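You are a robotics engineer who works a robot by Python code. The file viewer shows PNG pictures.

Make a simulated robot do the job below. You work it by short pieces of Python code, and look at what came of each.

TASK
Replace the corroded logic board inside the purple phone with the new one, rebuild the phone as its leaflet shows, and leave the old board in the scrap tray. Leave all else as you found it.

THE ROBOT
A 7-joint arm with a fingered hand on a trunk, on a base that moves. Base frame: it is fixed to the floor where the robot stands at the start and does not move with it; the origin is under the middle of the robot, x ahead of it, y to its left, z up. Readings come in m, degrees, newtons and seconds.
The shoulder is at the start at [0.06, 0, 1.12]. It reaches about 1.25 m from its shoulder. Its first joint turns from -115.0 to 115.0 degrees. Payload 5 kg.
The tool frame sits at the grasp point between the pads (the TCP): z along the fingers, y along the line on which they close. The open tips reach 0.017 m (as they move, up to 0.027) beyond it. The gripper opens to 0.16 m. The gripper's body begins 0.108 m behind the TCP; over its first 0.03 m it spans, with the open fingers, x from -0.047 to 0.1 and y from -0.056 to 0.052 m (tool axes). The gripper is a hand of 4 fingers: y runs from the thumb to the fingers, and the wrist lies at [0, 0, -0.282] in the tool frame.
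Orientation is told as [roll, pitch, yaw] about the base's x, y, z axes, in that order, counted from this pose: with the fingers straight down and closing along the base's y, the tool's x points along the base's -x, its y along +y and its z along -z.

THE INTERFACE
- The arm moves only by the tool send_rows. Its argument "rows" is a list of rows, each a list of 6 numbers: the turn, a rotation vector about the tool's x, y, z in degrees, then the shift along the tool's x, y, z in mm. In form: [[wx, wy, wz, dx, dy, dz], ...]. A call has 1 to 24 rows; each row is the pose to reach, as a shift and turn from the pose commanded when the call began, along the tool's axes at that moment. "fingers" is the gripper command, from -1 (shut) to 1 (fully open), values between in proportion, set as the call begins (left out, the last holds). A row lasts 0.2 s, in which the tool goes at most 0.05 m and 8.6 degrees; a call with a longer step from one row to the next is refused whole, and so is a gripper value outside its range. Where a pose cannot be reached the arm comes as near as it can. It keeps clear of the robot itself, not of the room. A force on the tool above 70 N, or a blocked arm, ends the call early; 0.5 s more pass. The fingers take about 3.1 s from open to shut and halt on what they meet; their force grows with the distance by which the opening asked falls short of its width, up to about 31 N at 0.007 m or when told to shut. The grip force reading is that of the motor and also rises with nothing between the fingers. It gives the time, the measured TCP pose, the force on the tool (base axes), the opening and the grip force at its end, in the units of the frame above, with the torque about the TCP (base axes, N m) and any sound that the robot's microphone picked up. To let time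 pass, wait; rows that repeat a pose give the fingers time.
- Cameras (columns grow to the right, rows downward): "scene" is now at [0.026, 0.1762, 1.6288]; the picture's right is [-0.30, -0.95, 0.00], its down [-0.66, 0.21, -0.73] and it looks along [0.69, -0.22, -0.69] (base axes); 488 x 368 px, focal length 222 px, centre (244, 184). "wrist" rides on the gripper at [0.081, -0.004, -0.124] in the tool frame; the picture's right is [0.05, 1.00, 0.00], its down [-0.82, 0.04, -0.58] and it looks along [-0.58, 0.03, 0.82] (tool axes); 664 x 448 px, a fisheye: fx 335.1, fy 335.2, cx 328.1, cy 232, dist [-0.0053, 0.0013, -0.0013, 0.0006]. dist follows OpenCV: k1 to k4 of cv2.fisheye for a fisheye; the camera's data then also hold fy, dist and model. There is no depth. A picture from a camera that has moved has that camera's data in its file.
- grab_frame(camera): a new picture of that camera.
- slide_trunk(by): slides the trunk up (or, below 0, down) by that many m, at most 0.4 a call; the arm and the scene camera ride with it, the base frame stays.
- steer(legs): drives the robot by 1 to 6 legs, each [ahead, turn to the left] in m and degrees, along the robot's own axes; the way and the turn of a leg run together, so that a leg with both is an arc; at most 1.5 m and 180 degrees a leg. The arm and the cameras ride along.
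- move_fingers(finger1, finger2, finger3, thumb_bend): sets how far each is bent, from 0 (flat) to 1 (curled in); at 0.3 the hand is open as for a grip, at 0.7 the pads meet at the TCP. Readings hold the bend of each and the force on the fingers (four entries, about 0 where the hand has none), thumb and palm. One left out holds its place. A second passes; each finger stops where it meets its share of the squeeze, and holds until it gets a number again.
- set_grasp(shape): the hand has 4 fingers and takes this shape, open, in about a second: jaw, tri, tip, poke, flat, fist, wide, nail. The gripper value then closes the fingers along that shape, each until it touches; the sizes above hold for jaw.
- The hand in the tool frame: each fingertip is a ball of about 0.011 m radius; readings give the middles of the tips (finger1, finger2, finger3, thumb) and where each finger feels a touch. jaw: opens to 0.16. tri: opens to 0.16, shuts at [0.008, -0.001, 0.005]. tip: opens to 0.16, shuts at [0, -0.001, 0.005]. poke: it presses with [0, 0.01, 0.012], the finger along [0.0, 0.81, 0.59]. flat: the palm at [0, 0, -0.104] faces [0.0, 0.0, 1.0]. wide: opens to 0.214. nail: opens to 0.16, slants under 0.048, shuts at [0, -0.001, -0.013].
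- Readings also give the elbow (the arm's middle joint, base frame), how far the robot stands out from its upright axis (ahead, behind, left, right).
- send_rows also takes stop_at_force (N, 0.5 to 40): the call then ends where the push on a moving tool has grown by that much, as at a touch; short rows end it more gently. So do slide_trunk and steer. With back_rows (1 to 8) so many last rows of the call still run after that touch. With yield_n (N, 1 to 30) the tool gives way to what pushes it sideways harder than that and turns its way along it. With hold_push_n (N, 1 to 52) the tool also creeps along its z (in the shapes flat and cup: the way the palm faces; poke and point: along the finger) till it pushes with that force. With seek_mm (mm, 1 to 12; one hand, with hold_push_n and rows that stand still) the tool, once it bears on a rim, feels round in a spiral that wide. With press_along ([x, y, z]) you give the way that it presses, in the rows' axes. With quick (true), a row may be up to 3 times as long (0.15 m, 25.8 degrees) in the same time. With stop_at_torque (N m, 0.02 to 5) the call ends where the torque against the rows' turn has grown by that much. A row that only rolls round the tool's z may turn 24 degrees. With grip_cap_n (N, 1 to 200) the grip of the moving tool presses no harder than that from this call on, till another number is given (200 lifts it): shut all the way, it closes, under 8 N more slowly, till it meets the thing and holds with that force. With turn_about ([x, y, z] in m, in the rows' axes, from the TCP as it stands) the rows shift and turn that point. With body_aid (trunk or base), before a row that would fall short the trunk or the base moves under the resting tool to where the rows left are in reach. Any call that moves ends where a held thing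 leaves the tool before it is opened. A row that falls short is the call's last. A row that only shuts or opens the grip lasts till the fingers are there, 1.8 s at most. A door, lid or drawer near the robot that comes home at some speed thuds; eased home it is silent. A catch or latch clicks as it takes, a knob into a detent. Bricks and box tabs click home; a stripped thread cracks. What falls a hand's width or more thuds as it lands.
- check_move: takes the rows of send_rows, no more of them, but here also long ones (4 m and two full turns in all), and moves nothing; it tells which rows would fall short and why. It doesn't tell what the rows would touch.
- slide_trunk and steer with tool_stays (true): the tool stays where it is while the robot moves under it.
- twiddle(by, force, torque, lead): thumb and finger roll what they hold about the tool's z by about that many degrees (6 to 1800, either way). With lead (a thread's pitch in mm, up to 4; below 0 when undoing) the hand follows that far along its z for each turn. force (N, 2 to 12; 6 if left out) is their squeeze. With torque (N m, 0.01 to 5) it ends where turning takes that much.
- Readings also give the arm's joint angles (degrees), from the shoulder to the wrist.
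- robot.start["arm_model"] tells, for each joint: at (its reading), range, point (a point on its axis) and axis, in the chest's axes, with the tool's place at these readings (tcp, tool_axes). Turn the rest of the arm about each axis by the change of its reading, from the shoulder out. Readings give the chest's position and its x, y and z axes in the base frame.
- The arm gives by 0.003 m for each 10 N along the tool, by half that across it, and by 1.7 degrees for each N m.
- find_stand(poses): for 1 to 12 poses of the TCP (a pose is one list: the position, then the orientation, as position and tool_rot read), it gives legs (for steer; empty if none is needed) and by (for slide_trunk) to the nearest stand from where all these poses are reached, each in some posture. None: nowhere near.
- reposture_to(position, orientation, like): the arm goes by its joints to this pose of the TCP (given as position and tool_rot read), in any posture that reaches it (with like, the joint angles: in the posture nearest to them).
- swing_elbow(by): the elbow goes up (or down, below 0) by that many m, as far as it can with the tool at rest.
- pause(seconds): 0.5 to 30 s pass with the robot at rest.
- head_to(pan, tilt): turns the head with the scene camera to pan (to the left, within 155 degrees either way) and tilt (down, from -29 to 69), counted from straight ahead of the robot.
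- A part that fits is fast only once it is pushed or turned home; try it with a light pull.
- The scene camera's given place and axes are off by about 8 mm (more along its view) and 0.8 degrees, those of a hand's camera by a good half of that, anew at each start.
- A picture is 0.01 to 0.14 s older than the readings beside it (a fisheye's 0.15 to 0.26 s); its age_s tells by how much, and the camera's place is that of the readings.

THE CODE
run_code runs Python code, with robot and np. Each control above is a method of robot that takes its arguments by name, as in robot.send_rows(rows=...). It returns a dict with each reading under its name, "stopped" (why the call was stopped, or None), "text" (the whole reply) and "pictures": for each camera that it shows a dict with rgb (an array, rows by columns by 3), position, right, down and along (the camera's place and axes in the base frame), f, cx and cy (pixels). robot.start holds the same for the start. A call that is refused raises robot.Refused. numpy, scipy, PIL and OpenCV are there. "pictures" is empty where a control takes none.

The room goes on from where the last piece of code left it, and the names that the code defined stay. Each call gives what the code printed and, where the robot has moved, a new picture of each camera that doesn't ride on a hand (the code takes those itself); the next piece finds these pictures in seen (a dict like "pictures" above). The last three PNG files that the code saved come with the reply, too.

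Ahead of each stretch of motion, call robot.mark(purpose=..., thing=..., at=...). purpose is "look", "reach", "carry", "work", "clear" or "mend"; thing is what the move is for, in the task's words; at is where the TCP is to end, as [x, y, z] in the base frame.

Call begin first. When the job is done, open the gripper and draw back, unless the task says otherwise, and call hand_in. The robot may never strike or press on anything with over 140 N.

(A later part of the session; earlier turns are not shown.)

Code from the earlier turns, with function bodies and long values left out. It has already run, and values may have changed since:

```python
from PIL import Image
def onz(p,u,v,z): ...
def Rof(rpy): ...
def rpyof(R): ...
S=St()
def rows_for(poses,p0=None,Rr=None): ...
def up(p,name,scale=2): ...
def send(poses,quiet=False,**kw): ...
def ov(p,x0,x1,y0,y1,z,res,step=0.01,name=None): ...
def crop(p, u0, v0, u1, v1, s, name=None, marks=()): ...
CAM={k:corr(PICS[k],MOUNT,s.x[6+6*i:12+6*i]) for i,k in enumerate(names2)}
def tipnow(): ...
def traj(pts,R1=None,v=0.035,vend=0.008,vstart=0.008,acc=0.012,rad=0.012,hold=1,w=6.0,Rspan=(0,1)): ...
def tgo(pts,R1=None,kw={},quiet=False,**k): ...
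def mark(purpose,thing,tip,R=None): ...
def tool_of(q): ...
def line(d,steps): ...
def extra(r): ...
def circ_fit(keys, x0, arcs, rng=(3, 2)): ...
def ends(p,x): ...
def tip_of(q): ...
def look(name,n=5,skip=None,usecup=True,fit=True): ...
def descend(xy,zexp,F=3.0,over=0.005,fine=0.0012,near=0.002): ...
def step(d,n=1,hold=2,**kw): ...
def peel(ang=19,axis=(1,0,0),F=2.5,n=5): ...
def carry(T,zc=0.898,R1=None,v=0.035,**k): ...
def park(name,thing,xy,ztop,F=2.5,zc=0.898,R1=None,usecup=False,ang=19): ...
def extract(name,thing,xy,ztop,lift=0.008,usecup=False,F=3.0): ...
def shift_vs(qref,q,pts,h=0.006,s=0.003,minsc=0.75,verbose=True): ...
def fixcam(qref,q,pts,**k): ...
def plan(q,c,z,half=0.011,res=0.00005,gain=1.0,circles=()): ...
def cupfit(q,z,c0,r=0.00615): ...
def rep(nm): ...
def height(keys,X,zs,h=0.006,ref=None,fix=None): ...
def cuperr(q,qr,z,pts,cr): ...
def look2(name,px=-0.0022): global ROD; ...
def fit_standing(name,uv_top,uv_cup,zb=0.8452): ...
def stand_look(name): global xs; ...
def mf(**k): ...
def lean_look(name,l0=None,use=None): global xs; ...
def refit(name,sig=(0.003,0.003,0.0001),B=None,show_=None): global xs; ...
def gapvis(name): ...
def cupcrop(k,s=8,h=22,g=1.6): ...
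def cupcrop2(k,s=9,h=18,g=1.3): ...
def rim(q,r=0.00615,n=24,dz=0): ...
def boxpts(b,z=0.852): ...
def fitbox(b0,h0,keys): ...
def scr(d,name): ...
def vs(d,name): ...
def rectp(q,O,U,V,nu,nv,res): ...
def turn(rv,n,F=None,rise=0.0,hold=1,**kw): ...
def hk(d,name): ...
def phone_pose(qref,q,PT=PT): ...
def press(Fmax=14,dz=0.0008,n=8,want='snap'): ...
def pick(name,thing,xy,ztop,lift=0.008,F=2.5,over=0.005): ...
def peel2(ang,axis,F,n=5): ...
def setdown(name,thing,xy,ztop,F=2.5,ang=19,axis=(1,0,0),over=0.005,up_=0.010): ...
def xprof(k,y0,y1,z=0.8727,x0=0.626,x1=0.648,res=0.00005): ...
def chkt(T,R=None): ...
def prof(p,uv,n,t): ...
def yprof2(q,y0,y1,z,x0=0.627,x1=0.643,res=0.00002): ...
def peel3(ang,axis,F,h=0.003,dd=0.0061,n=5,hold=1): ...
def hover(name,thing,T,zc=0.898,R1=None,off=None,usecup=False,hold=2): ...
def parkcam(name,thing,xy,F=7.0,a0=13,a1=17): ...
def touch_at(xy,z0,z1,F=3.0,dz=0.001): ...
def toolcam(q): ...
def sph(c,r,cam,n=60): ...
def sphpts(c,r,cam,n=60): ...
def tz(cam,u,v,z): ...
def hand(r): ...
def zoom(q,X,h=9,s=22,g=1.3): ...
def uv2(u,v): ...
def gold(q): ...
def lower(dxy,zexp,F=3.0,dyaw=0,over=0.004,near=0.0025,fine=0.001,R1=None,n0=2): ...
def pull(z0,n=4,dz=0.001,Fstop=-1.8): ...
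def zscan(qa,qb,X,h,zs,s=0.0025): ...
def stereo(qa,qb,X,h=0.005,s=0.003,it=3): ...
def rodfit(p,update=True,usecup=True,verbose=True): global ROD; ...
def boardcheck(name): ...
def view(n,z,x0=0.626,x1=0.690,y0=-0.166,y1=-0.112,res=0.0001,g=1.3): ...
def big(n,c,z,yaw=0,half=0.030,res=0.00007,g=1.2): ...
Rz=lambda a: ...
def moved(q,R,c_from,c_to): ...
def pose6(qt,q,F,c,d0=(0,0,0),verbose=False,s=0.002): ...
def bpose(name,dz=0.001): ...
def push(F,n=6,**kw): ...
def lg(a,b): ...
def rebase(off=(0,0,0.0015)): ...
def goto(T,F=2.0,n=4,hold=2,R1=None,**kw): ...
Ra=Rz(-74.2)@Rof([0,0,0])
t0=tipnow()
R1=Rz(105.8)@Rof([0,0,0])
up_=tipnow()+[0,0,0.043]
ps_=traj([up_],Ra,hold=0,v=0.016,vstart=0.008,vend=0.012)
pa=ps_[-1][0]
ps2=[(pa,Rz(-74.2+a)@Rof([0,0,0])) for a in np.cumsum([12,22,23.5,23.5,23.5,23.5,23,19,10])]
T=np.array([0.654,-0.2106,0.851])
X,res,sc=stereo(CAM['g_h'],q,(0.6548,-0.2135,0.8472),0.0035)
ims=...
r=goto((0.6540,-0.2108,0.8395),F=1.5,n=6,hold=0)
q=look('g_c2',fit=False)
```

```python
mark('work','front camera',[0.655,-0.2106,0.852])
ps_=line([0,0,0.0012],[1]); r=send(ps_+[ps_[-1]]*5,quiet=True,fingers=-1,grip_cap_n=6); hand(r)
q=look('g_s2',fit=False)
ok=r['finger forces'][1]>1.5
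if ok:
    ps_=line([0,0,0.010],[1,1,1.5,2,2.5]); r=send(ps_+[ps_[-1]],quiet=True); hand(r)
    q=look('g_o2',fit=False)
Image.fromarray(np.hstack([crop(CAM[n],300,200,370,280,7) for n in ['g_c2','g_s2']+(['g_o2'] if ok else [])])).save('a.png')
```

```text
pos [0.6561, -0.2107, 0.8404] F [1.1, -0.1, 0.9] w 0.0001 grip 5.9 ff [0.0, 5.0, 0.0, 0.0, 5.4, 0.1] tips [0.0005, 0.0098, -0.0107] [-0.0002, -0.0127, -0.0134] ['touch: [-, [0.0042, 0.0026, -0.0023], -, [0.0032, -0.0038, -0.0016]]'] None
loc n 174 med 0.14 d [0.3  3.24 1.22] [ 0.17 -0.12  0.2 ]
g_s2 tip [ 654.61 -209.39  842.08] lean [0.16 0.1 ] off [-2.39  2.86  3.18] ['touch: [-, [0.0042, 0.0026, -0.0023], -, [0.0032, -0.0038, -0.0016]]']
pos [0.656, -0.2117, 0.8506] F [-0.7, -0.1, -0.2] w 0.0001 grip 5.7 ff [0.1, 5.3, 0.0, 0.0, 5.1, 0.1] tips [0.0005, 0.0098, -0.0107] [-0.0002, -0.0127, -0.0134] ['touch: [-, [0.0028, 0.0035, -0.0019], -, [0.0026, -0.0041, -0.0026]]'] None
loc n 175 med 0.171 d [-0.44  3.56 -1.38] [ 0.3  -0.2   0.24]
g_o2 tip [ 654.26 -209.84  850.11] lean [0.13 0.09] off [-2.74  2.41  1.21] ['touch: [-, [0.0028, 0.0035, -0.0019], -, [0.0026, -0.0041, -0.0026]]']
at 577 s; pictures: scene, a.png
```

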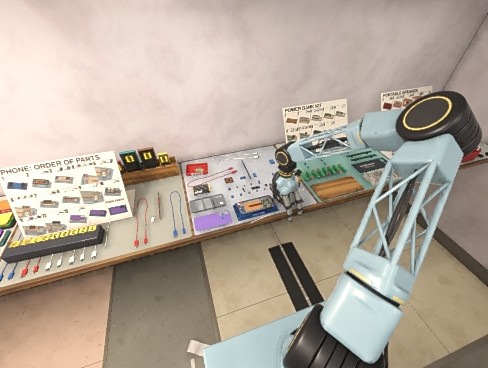

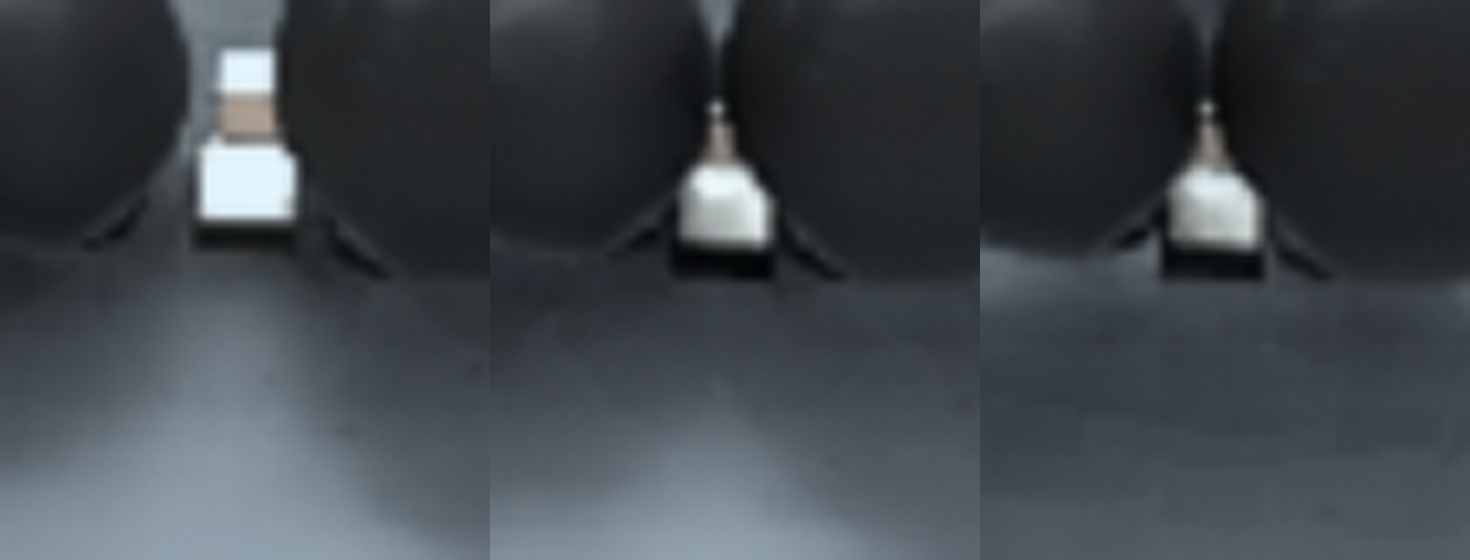

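```python
q=CAM['g_s2']
def pixw(q,u0,v0,s,u,v,z): return onz(q,663-(u0+(u+.5)/s-.5),447-(v0+(v+.5)/s-.5),z)
# top face: left/right edges and the near (back) edge as seen in the crop
L_=pixw(q,300,200,7,680-490,225,0.8472);R_=pixw(q,300,200,7,770-490,225,0.8472);B_=pixw(q,300,200,7,725-490,245,0.8472)
qq=CAM['g_c2']; L2=pixw(qq,300,200,7,198,200,0.8472);R2=pixw(qq,300,200,7,297,200,0.8472);B2=pixw(qq,300,200,7,247,222,0.8472);F2=pixw(qq,300,200,7,247,142,0.8472)
print(L_,R_,B_,'|',L2,R2,B2,F2,np.linalg.norm(B2-F2),np.linalg.norm(L2-R2))
ed=np.array([-0.272,0.962,0]); C=B_+ed*np.linalg.norm(B2-F2)/2; print('centre',C,(B2+F2)/2)
pp,Rr=tool_of(q); CT=Rr.T@(C-pp); print('in tool',CT,'hand yaw',rpyof(Rr))
NAIL=S.tip.copy(); S.tip=CT
R1=Rz(90)@Rof([0,0,0]); S.off=np.array([-0.0025,0.002,0.0018]); T=np.array([0.6697,-0.1621,0.8795])
mark('carry','front camera',[0.6697,-0.1621,0.873],R1)
r=carry(T,0.890,R1,hold=2); hand(r)
q=look('g_ph',fit=False); crop(q,280,190,380,290,8,'a.png')
ov(q,0.655,0.685,-0.175,-0.145,0.870,0.00004,0.005,'b.png')
```

```text
[ 0.6532 -0.2158  0.8472] [ 0.6588 -0.2139  0.8472] [ 0.6565 -0.2163  0.8472] | [ 0.654  -0.2162  0.8472] [ 0.6601 -0.2142  0.8472] [ 0.6576 -0.2168  0.8472] [ 0.6555 -0.2109  0.8472] 0.0062255476652871185 0.006398712419400295
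centre [ 0.6557 -0.2133  0.8472] [ 0.6566 -0.2139  0.8472]
in tool [ 0.0057  0.0012 -0.0051] hand yaw [ -0.1804  -0.049  105.9662]
pos [0.671, -0.1585, 0.8737] F [-1.1, -0.7, -0.2] w 0.0001 grip 6.1 ff [0.0, 5.3, 0.1, 0.0, 5.2, 0.0] tips [0.0005, 0.0098, -0.0107] [-0.0002, -0.0127, -0.0134] ['touch: [-, [0.003, 0.0026, -0.0013], -, [0.0033, -0.0031, -0.0026]]'] None
loc n 72 med 0.122 d [-0.26  2.88  1.42] [ 0.22 -0.08  0.11]
g_ph tip [ 670.38 -162.15  879.91] lean [-0.11  0.17] off [-1.82  1.95  2.21] ['touch: [-, [0.003, 0.0026, -0.0013], -, [0.0033, -0.0031, -0.0026]]']
at 578 s; pictures: scene, a.png, b.png
```

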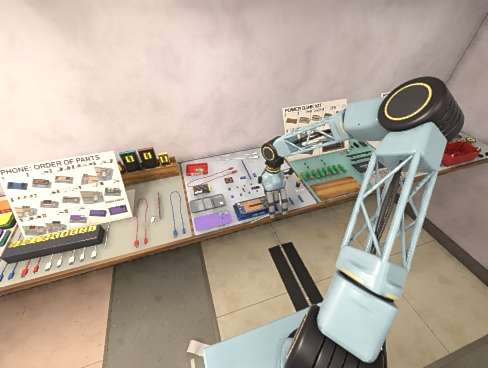

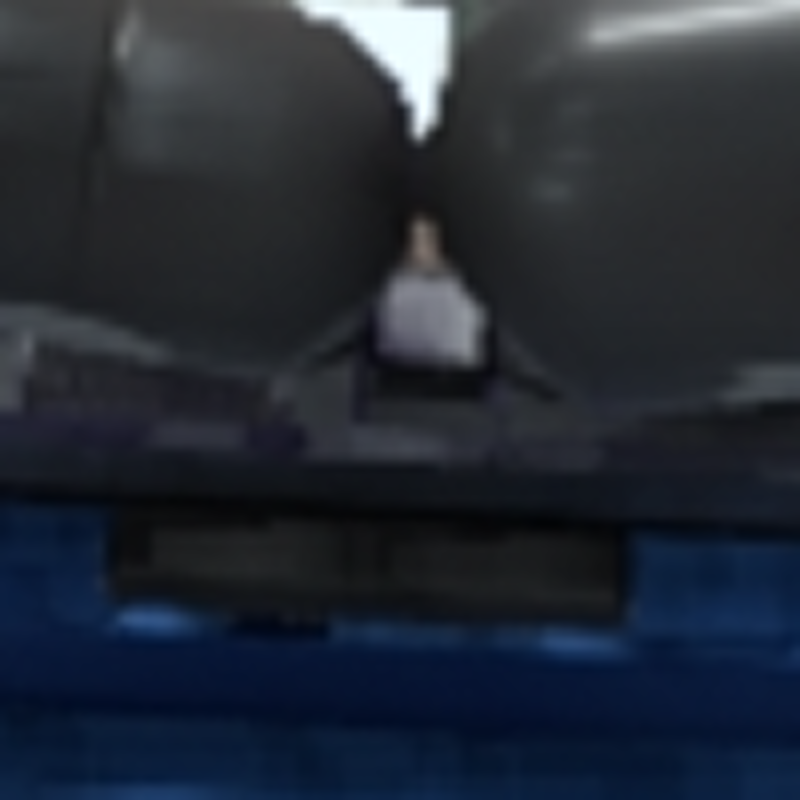

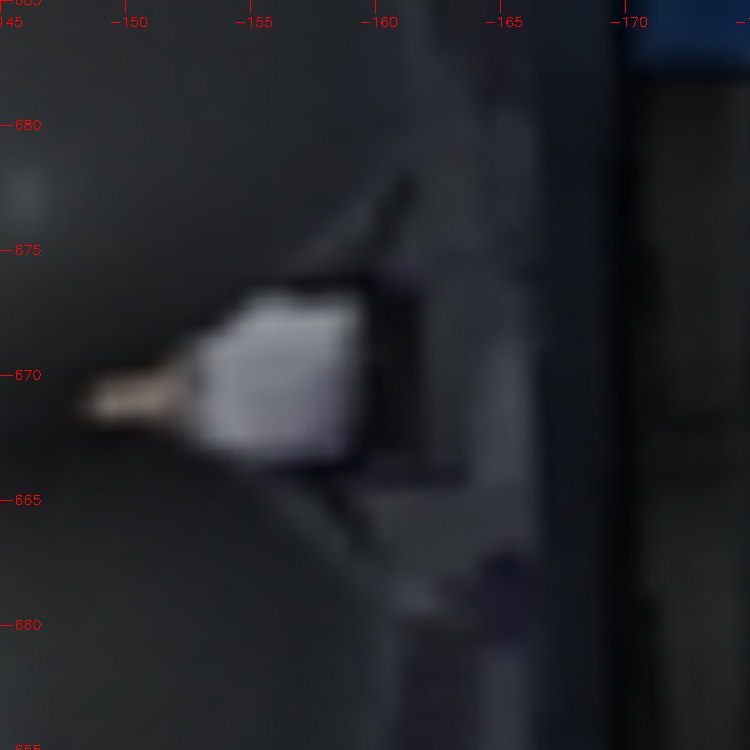

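```python
r=goto((0.6699,-0.1616,0.8715),F=1.2,n=7,hold=1)
q=look('g_p',fit=False); 
A=crop(q,290,200,370,280,8); B=ov(q,0.657,0.6826,-0.175,-0.1494,q['tipw'][2],0.00004,0.005)
Image.fromarray(np.clip(np.hstack([A,B[:640,:640]])*1.6,0,255).astype(np.uint8)).save('a.png')
```

```text
pos [0.672, -0.1592, 0.8665] F [-0.3, 0.7, 1.2] w 0.0001 grip 5.6 ff [0.1, 6.0, 0.1, 0.0, 6.0, 0.0] tips [0.0002, 0.0097, -0.0115] [0.0002, -0.0125, -0.0133] ['touch: [-, [0.0029, 0.0026, -0.0021], -, [0.0035, -0.0042, -0.0019]]'] stopped in row 7: the force on the tool changed by as much as was asked; the commanded pose now lies on the row's line, as far along as the tool got
loc n 76 med 0.123 d [0.37 1.25 1.49] [ 0.21 -0.03  0.26]
g_p tip [ 668.96 -163.27  875.14] lean [-0.28  0.13] off [-2.75  0.29  3.52] ['touch: [-, [0.0029, 0.0026, -0.0021], -, [0.0035, -0.0042, -0.0019]]']
at 580 s; pictures: scene, a.png
```

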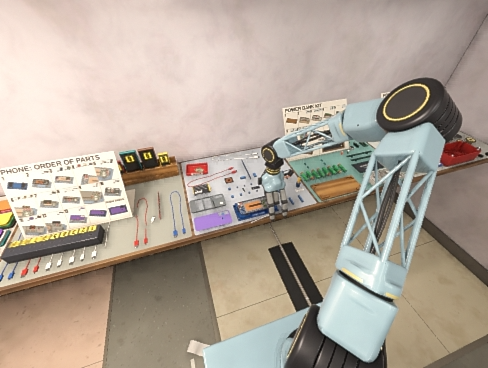

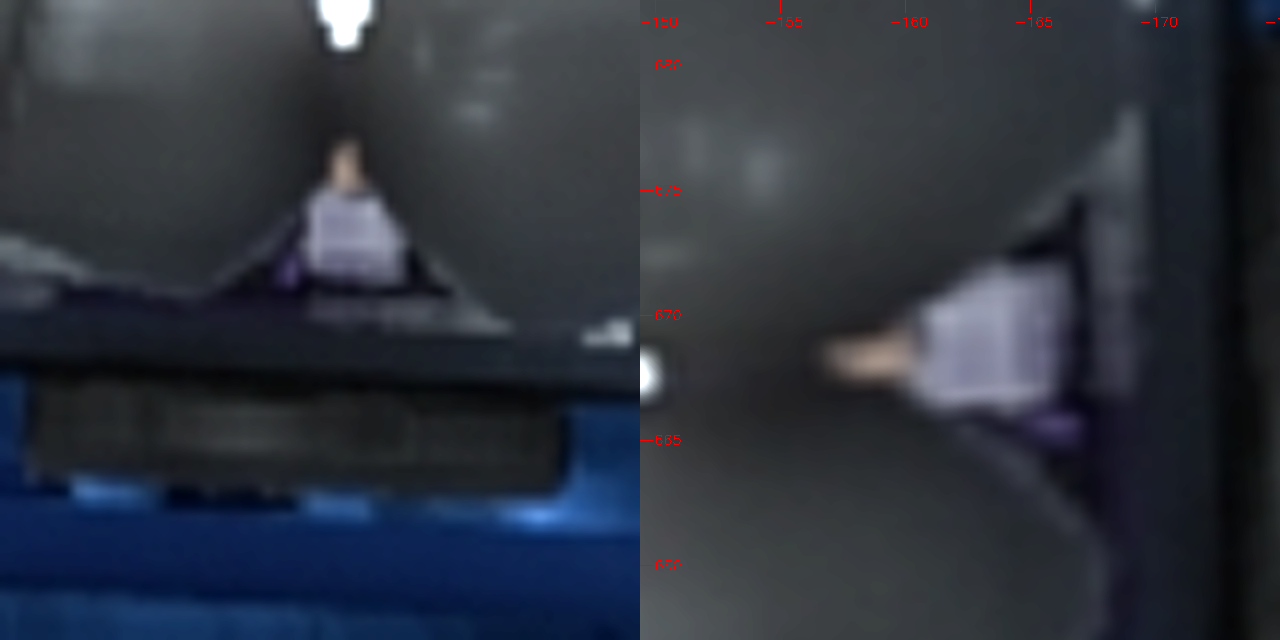

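```python
t0=tipnow(); d=np.array([0.0008,0.0008,0])
pts=[t0+d*0.6+[0,0,0.0006],t0+d+[0,0,0.0004],t0+d,t0+d-[0,0,0.001],t0+d-[0,0,0.002],t0+d-[0,0,0.003],t0+d-[0,0,0.004]]
r=send([(t-S.R@S.tip,S.R) for t in pts],quiet=True,stop_at_force=2.0); hand(r)
if r['stopped']: S.p[:2]=(pts[-1]-S.R@S.tip)[:2]
q=look('g_p2',fit=False)
A=crop(q,290,200,370,280,8); B=ov(q,0.657,0.6826,-0.175,-0.1494,q['tipw'][2],0.00004,0.005)
Image.fromarray(np.clip(np.hstack([A,B[:640,:640]])*1.6,0,255).astype(np.uint8)).save('a.png')
```

```text
pos [0.6724, -0.1587, 0.8663] F [-0.8, -0.1, 1.1] w 0.0001 grip 6.1 ff [0.0, 6.6, 0.1, 0.0, 5.7, 0.0] tips [0.0002, 0.0097, -0.0115] [0.0002, -0.0125, -0.0133] ['touch: [-, [0.0029, 0.0032, -0.0024], -, [0.0025, -0.0038, -0.0019]]'] stopped in row 6: the force on the tool changed by as much as was asked; the commanded pose now lies on the row's line, as far along as the tool got
loc n 148 med 0.143 d [0.39 1.66 0.87] [ 0.25 -0.12  0.28]
g_p2 tip [ 669.57 -162.27  874.36] lean [-0.19  0.16] off [-2.95  0.48  2.94] ['touch: [-, [0.0029, 0.0032, -0.0024], -, [0.0025, -0.0038, -0.0019]]']
at 582 s; pictures: scene, a.png
```

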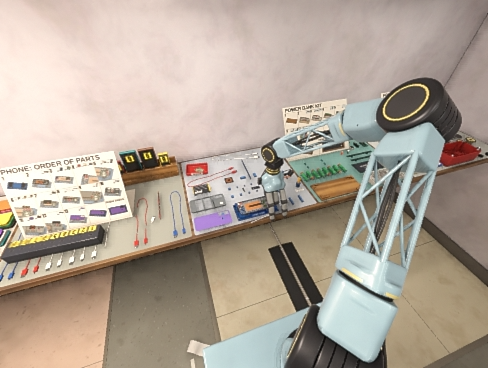

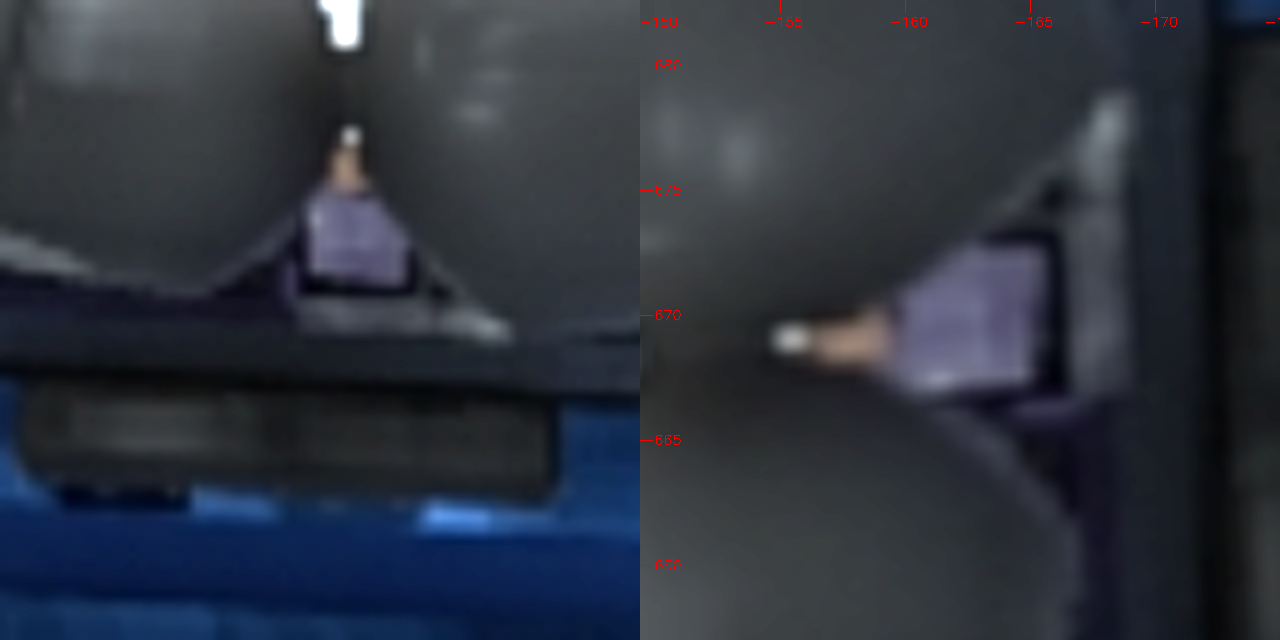

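```python
mark('clear','front camera',tipnow()+S.off+[0,0,0.006])
r=send([(S.p,S.R)]*4,quiet=True,fingers=-0.93); hand(r)
r=step([0,0,0.006],2,1)
q=look('g_r',fit=False)
A=crop(q,290,200,370,280,8); B=ov(q,0.657,0.6826,-0.175,-0.1494,0.872,0.00004,0.005)
Image.fromarray(np.clip(np.hstack([A,B[:640,:640]])*1.6,0,255).astype(np.uint8)).save('a.png')
```

```text
pos [0.6729, -0.1582, 0.8673] F [-0.4, -0.7, 0.2] w 0.0054 grip 0.1 ff [0.0, 0.1, 0.0, 0.1, 0.1, 0.1] tips [-0.0001, 0.0129, -0.0119] [-0.0001, -0.0153, -0.0125] [] None
tip [ 672.5 -162.8  877.4] F [-0.1  -0.1  -0.08] Tq [0.01, 0.01, -0.04] grip 0.0 []
loc n 148 med 0.153 d [ 0.3   2.49 -0.02] [ 0.31 -0.03  0.27]
g_r tip [ 670.06 -161.96  880.16] lean [-0.2  0.3] off [-2.45  0.8   2.74] []
at 585 s; pictures: scene, a.png
```

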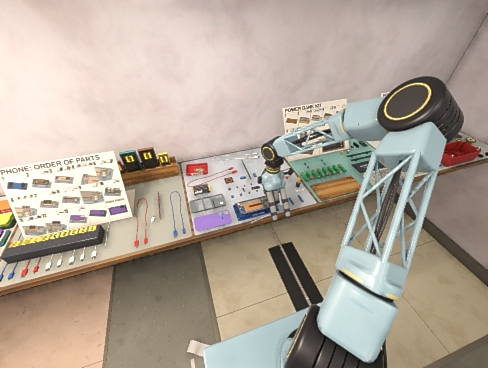

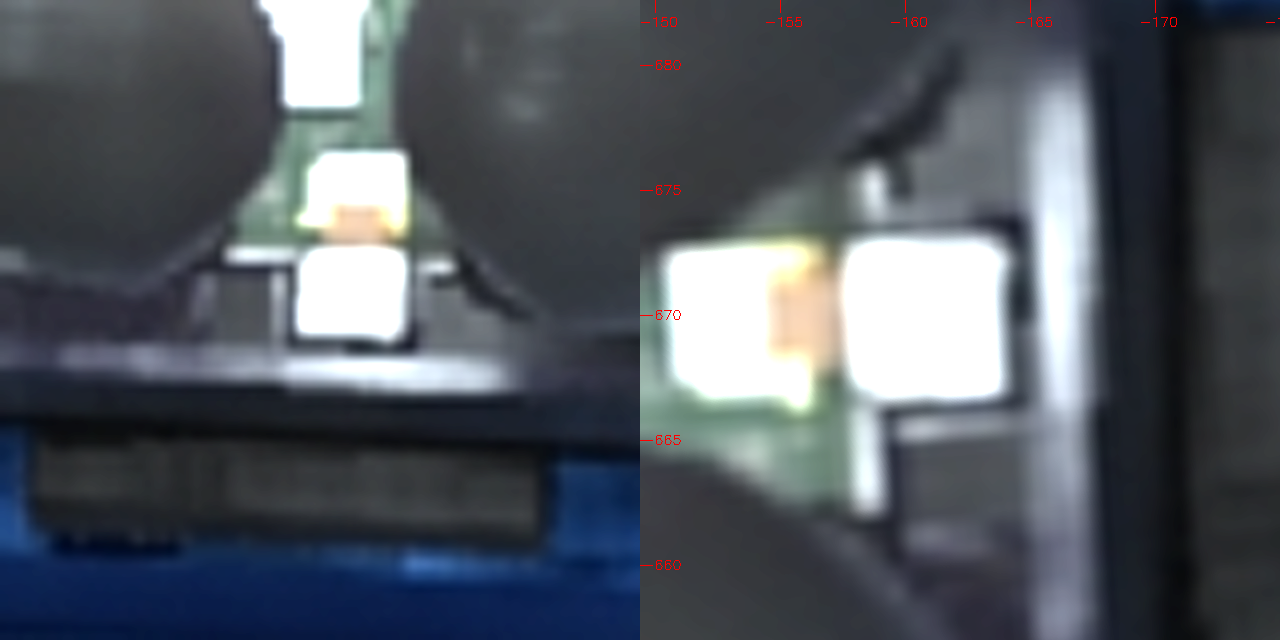

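```python
q=CAM['g_r']
A=ov(q,0.660,0.680,-0.170,-0.147,0.872,0.00003,0.005); B=ov(CAM['g_c2'],0.647,0.667,-0.2215,-0.1985,0.8472,0.00003,0.005)
Image.fromarray(np.hstack([A,B])).save('a.png'); print(q['position'],CAM['g_c2']['position'])
crop(q,315,205,350,255,20,'b.png')
```

```text
[ 0.6765 -0.2456  1.009 ] [ 0.6841 -0.2932  0.9744]
at 585 s; pictures: a.png, b.png
```

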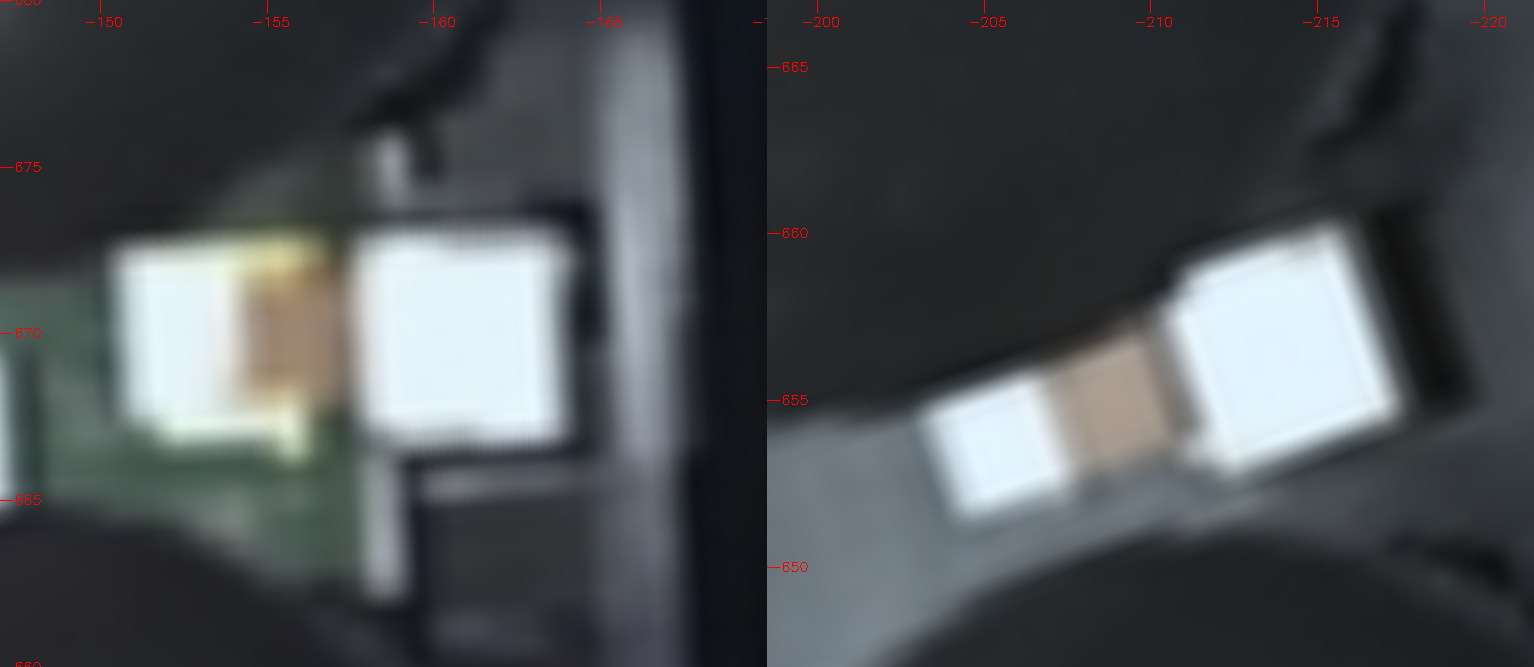

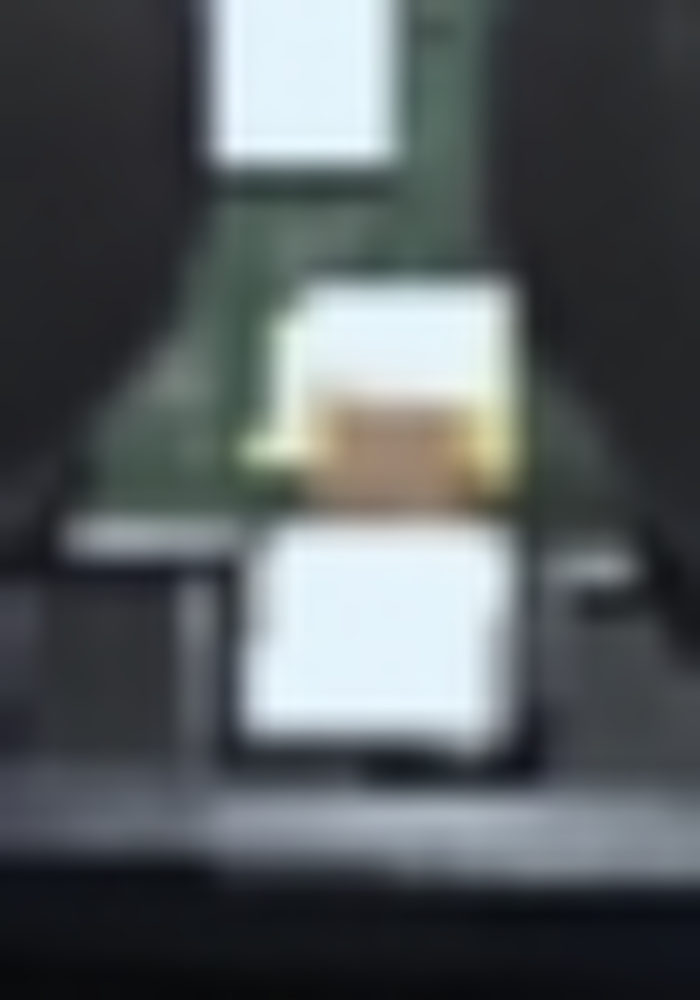

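```python
S.tip=np.array([0.0016,0.0008,0.0]); t0=tipnow()
R1=Rof([2,0,0]); S.off=np.array([-0.0008,-0.002,0.002]); T=np.array([0.6698,-0.1703,0.877])
mark('reach','front camera',[T[0],T[1],0.870],R1)
Tc=T-S.off; ps_=traj([(t0+Tc)/2+[0,0,0.010],Tc],R1,hold=2,w=8.3,v=0.003,vstart=0.003,vend=0.002)
print(len(ps_)); r=send(ps_,quiet=True); hand(r)
q=look('g_f',fit=False)
A=crop(q,280,200,380,280,8); Image.fromarray(np.clip(A*1.4,0,255).astype(np.uint8)).save('a.png')
ov(q,0.655,0.685,-0.178,-0.145,0.872,0.00004,0.005,'b.png')
print(stereo(CAM['g_r'],q,(0.6698,-0.1608,0.872),0.0035))
```

```text
14
pos [0.6705, -0.1701, 0.8752] F [-0.1, -0.1, -0.7] w 0.0065 grip 0.1 ff [0.1, 0.1, 0.1, 0.0, 0.0, 0.0] tips [-0.0001, 0.0129, -0.0119] [-0.0003, -0.0146, -0.0141] [] None
loc n 158 med 0.165 d [ 1.69 -1.83  0.72] [-0.06 -0.09  0.51]
g_f tip [ 669.62 -170.79  876.75] lean [0.16 2.17] off [-0.98 -2.49  1.75] []
(array([ 0.6697, -0.1618,  0.8735]), 7.660325671531856e-05, np.float32(0.6303732))
at 588 s; pictures: scene, a.png, b.png
```

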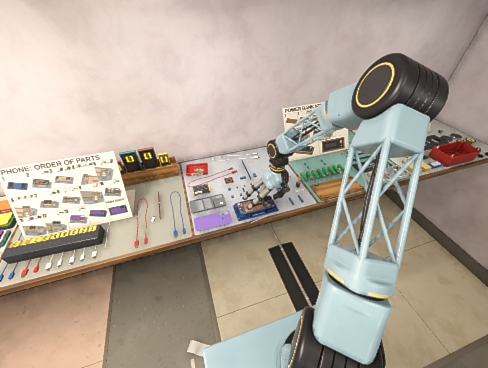

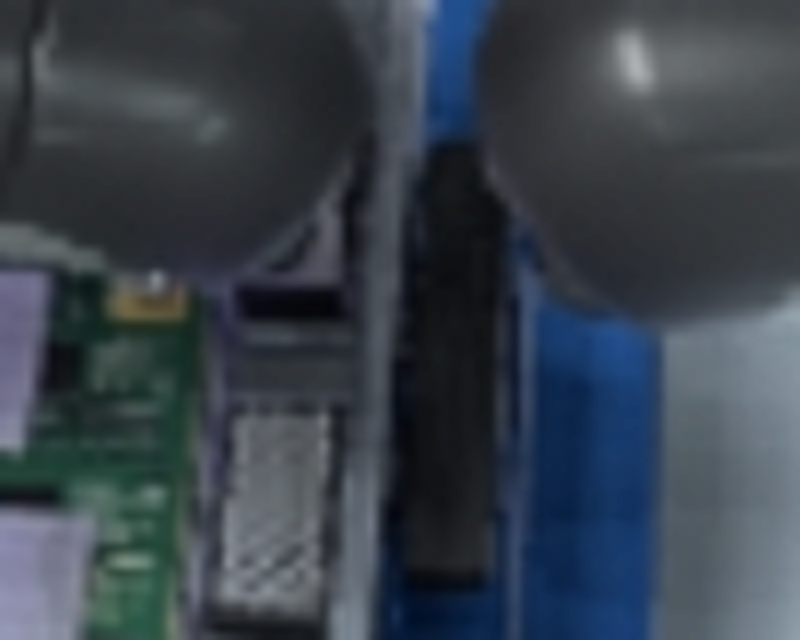

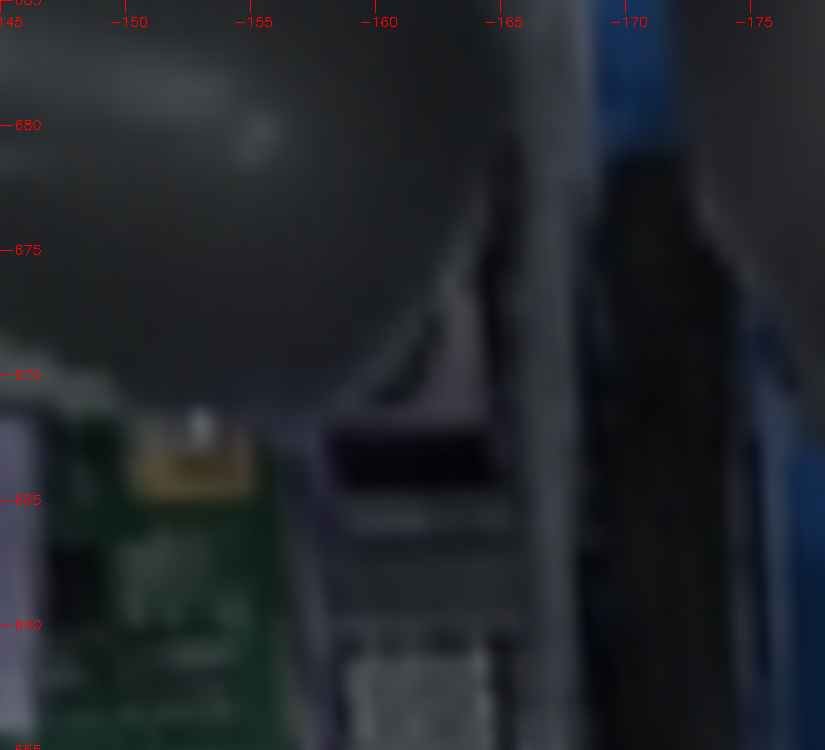

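```python
mark('work','front camera',[0.6698,-0.171,0.869])
t0=tipnow(); dz=t0[2]-(0.8705-S.off[2])
pts=[t0+[0,0.0003,-dz*f_] for f_ in (0.45,0.8,1.0)]; pts+=[pts[-1]+[0,-0.0003*i,-0.0008*i] for i in range(1,6)]
r=send([(t-S.R@S.tip,S.R) for t in pts],quiet=True,stop_at_force=3.5); hand(r)
q=look('g_f2',fit=False)
A=crop(q,280,200,380,280,8); Image.fromarray(np.clip(A*1.6,0,255).astype(np.uint8)).save('a.png')
```

```text
pos [0.6694, -0.1692, 0.8663] F [-0.7, 0.0, 2.0] w 0.0066 grip 0.0 ff [0.0, 2.6, 0.0, 0.0, 0.0, 0.0] tips [-0.0001, 0.0129, -0.0119] [-0.0003, -0.0146, -0.0141] ['touch: [-, [-0.0019, 0.0104, -0.0021], -, -]', 'heard: snap'] None
loc n 137 med 0.155 d [ 0.17 -0.96  1.44] [-0.1  -0.08  0.11]
g_f2 tip [ 668.19 -171.07  868.29] lean [0.2  2.11] off [-2.41 -1.57  3.55] ['touch: [-, [-0.0019, 0.0104, -0.0021], -, -]']
at 590 s; pictures: scene, a.png
```

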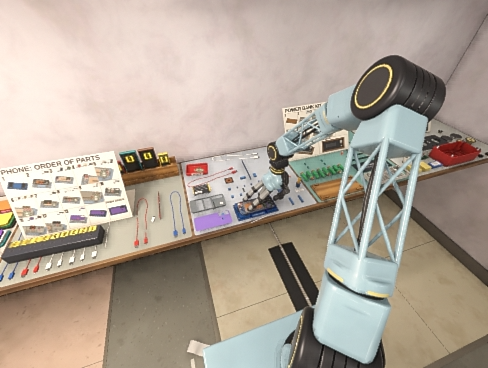

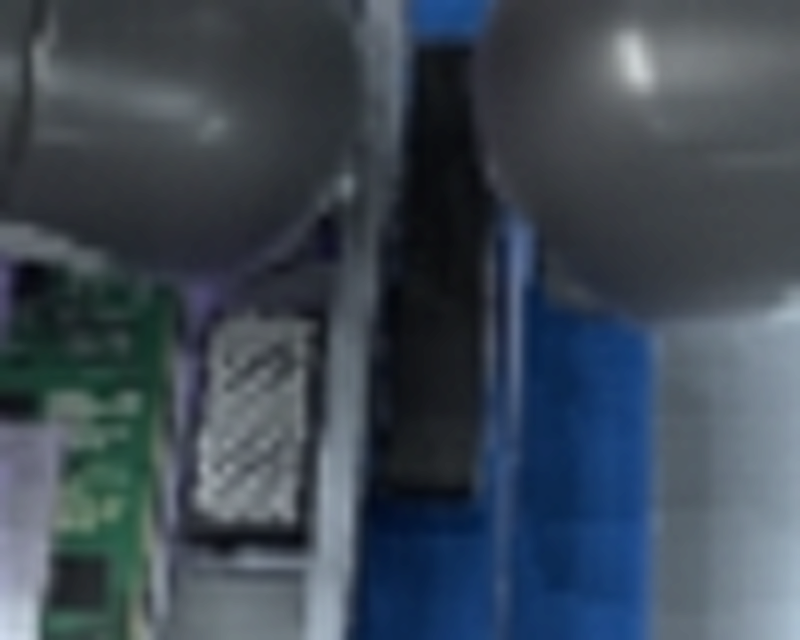

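```python
for a_,b_ in [('n12','g_h2'),('n12','g_o2'),('n12','g_ph'),('g_h2','g_ph')]:
    X,res,sc=stereo(CAM[a_],CAM[b_],(0.7465,-0.2475,0.857),0.003); print(a_,b_,np.round(X*1000,2),round(res*1000,2),round(float(sc),2))
for a_,b_ in [('cam3_h','n2'),('cam3_h','e1'),('n2','e1'),('n2','coax4_h'),('n2','bat_h'),('e1','bat_h')]:
    X,res,sc=stereo(CAM[a_],CAM[b_],(0.6912,-0.1547,0.874),0.003); print(a_,b_,np.round(X*1000,2),round(res*1000,2),round(float(sc),2))
for n in ['n2','n3','n4','n5','n6','n7','n8','n9','n10','n11','n12']: print(n,np.round(CAM[n]['tipw']*1000,1))
ims=[np.clip(ov(CAM[n],0.728,0.758,-0.260,-0.236,0.8565,0.00006,0.005)*1.5,0,255).astype(np.uint8) for n in ['n12','g_h2','g_ph','g_o2']]
im2=[np.clip(ov(CAM[n],0.673,0.703,-0.167,-0.143,z,0.00006,0.005)*1.5,0,255).astype(np.uint8) for n,z in [('n2',0.8725),('e1',0.8725),('bat_h',0.8725),('f11',0.870)]]
Image.fromarray(np.vstack([np.hstack(ims),np.hstack(im2)])).save('a.png')
Image.fromarray(np.clip(np.hstack([crop(CAM[n],295,200,375,280,5) for n in ['n8','n9','n10','n11']])*1.5,0,255).astype(np.uint8)).save('b.png')
```

```text
n12 g_h2 [ 745.25 -248.    859.13] 0.12 0.78
n12 g_o2 [ 745.54 -247.67  858.33] 0.04 0.76
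n12 g_ph [ 745.18 -247.55  859.62] 0.11 0.72
g_h2 g_ph [ 745.66 -247.88  858.77] 0.07 0.95
cam3_h n2 [ 692.3  -154.32  868.73] 0.29 0.62
cam3_h e1 [ 682.73 -155.51  883.76] 0.42 0.54
n2 e1 [ 687.53 -155.19  879.4 ] 0.15 0.77
n2 coax4_h [ 686.76 -154.21  879.05] 0.93 -1.0
n2 bat_h [ 689.75 -155.16  874.95] 0.27 0.83
e1 bat_h [ 692.   -155.    873.38] 0.15 0.72
n2 [ 690.7 -154.1  881.3]
n3 [ 691.2 -155.1  870.4]
n4 [ 691.4 -153.9  870.6]
n5 [ 690.9 -155.   875.7]
n6 [ 690.9 -154.9  877.4]
n7 [ 691.  -155.   877.5]
n8 [ 691.1 -155.2  870.2]
n9 [ 691.6 -154.4  870. ]
n10 [ 691.3 -154.3  884. ]
n11 [ 746.  -247.4  853.3]
n12 [ 746.  -246.9  866.3]
at 590 s; pictures: a.png, b.png
```

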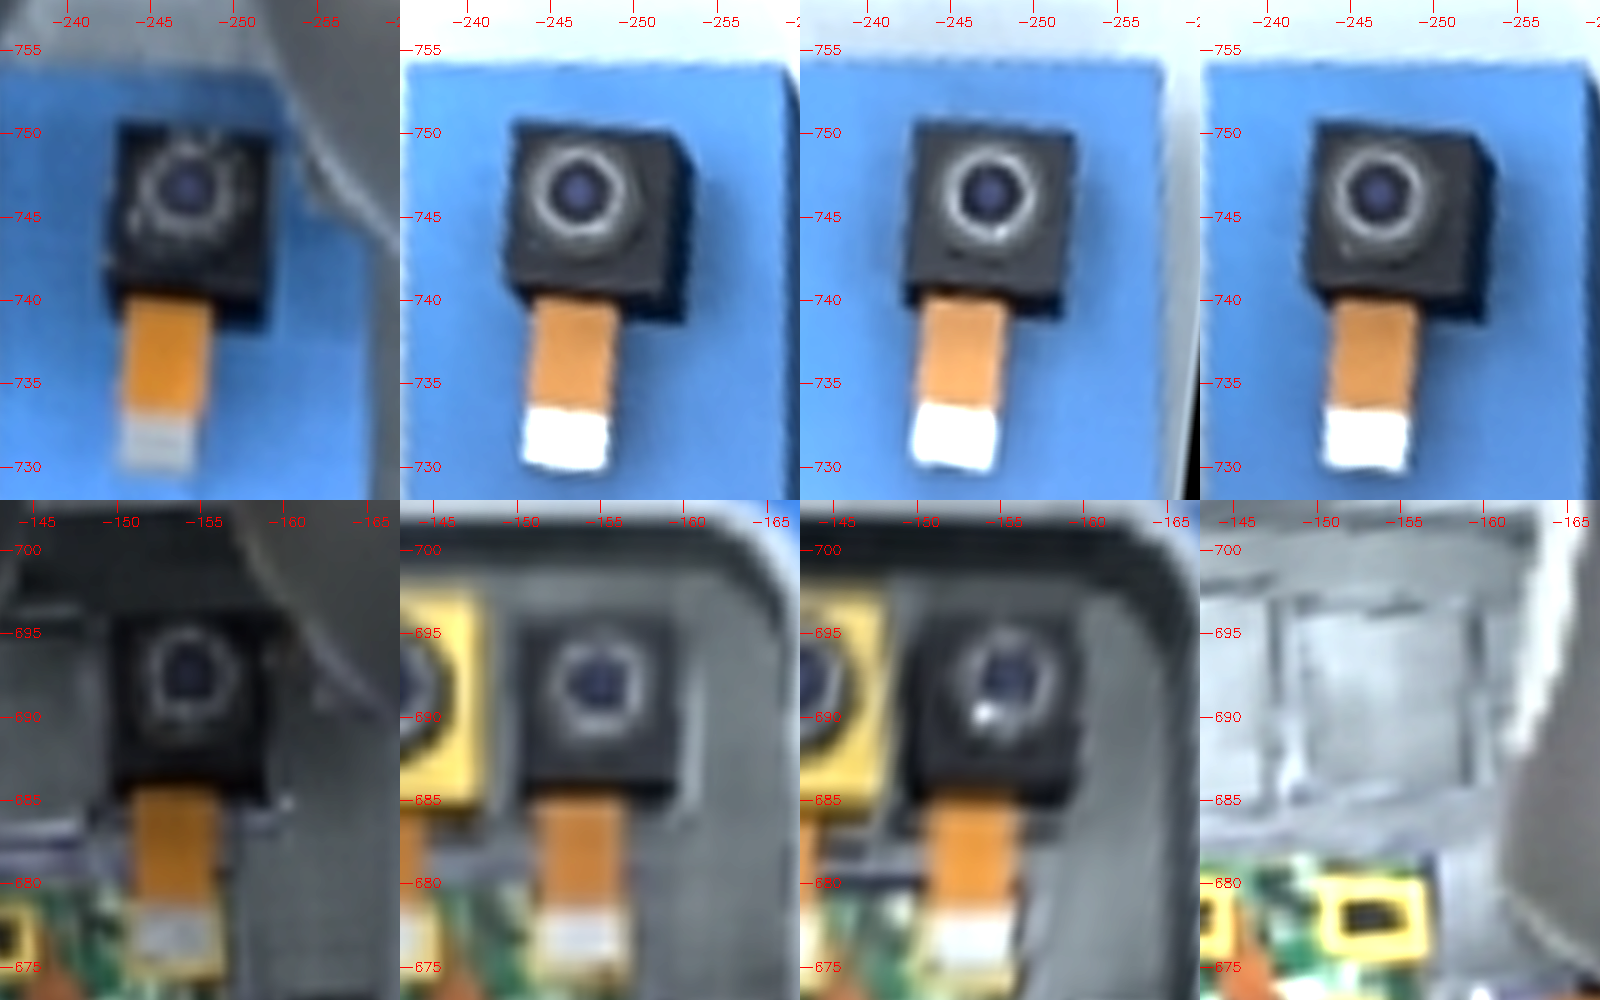

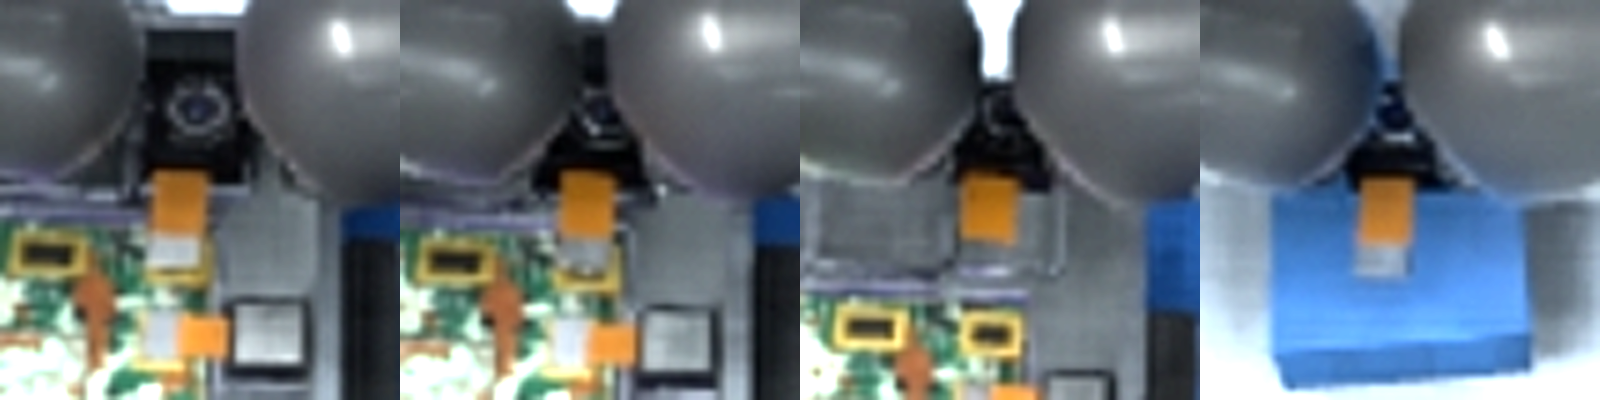

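```python
A=ov(CAM['tube_h2'],0.70,0.92,-0.36,-0.10,0.848,0.0003,0.02); B=ov(CAM['g_h2'],0.70,0.92,-0.36,-0.10,0.848,0.0003,0.02)
Image.fromarray(np.hstack([A,B])).save('a.png')
C=ov(CAM['flex_r'],0.70,0.92,-0.36,-0.10,0.848,0.0003,0.02); D=ov(CAM['cam2_r'],0.70,0.92,-0.36,-0.10,0.848,0.0003,0.02)
Image.fromarray(np.hstack([C,D])).save('b.png')
```

```text
at 590 s; pictures: a.png, b.png
```

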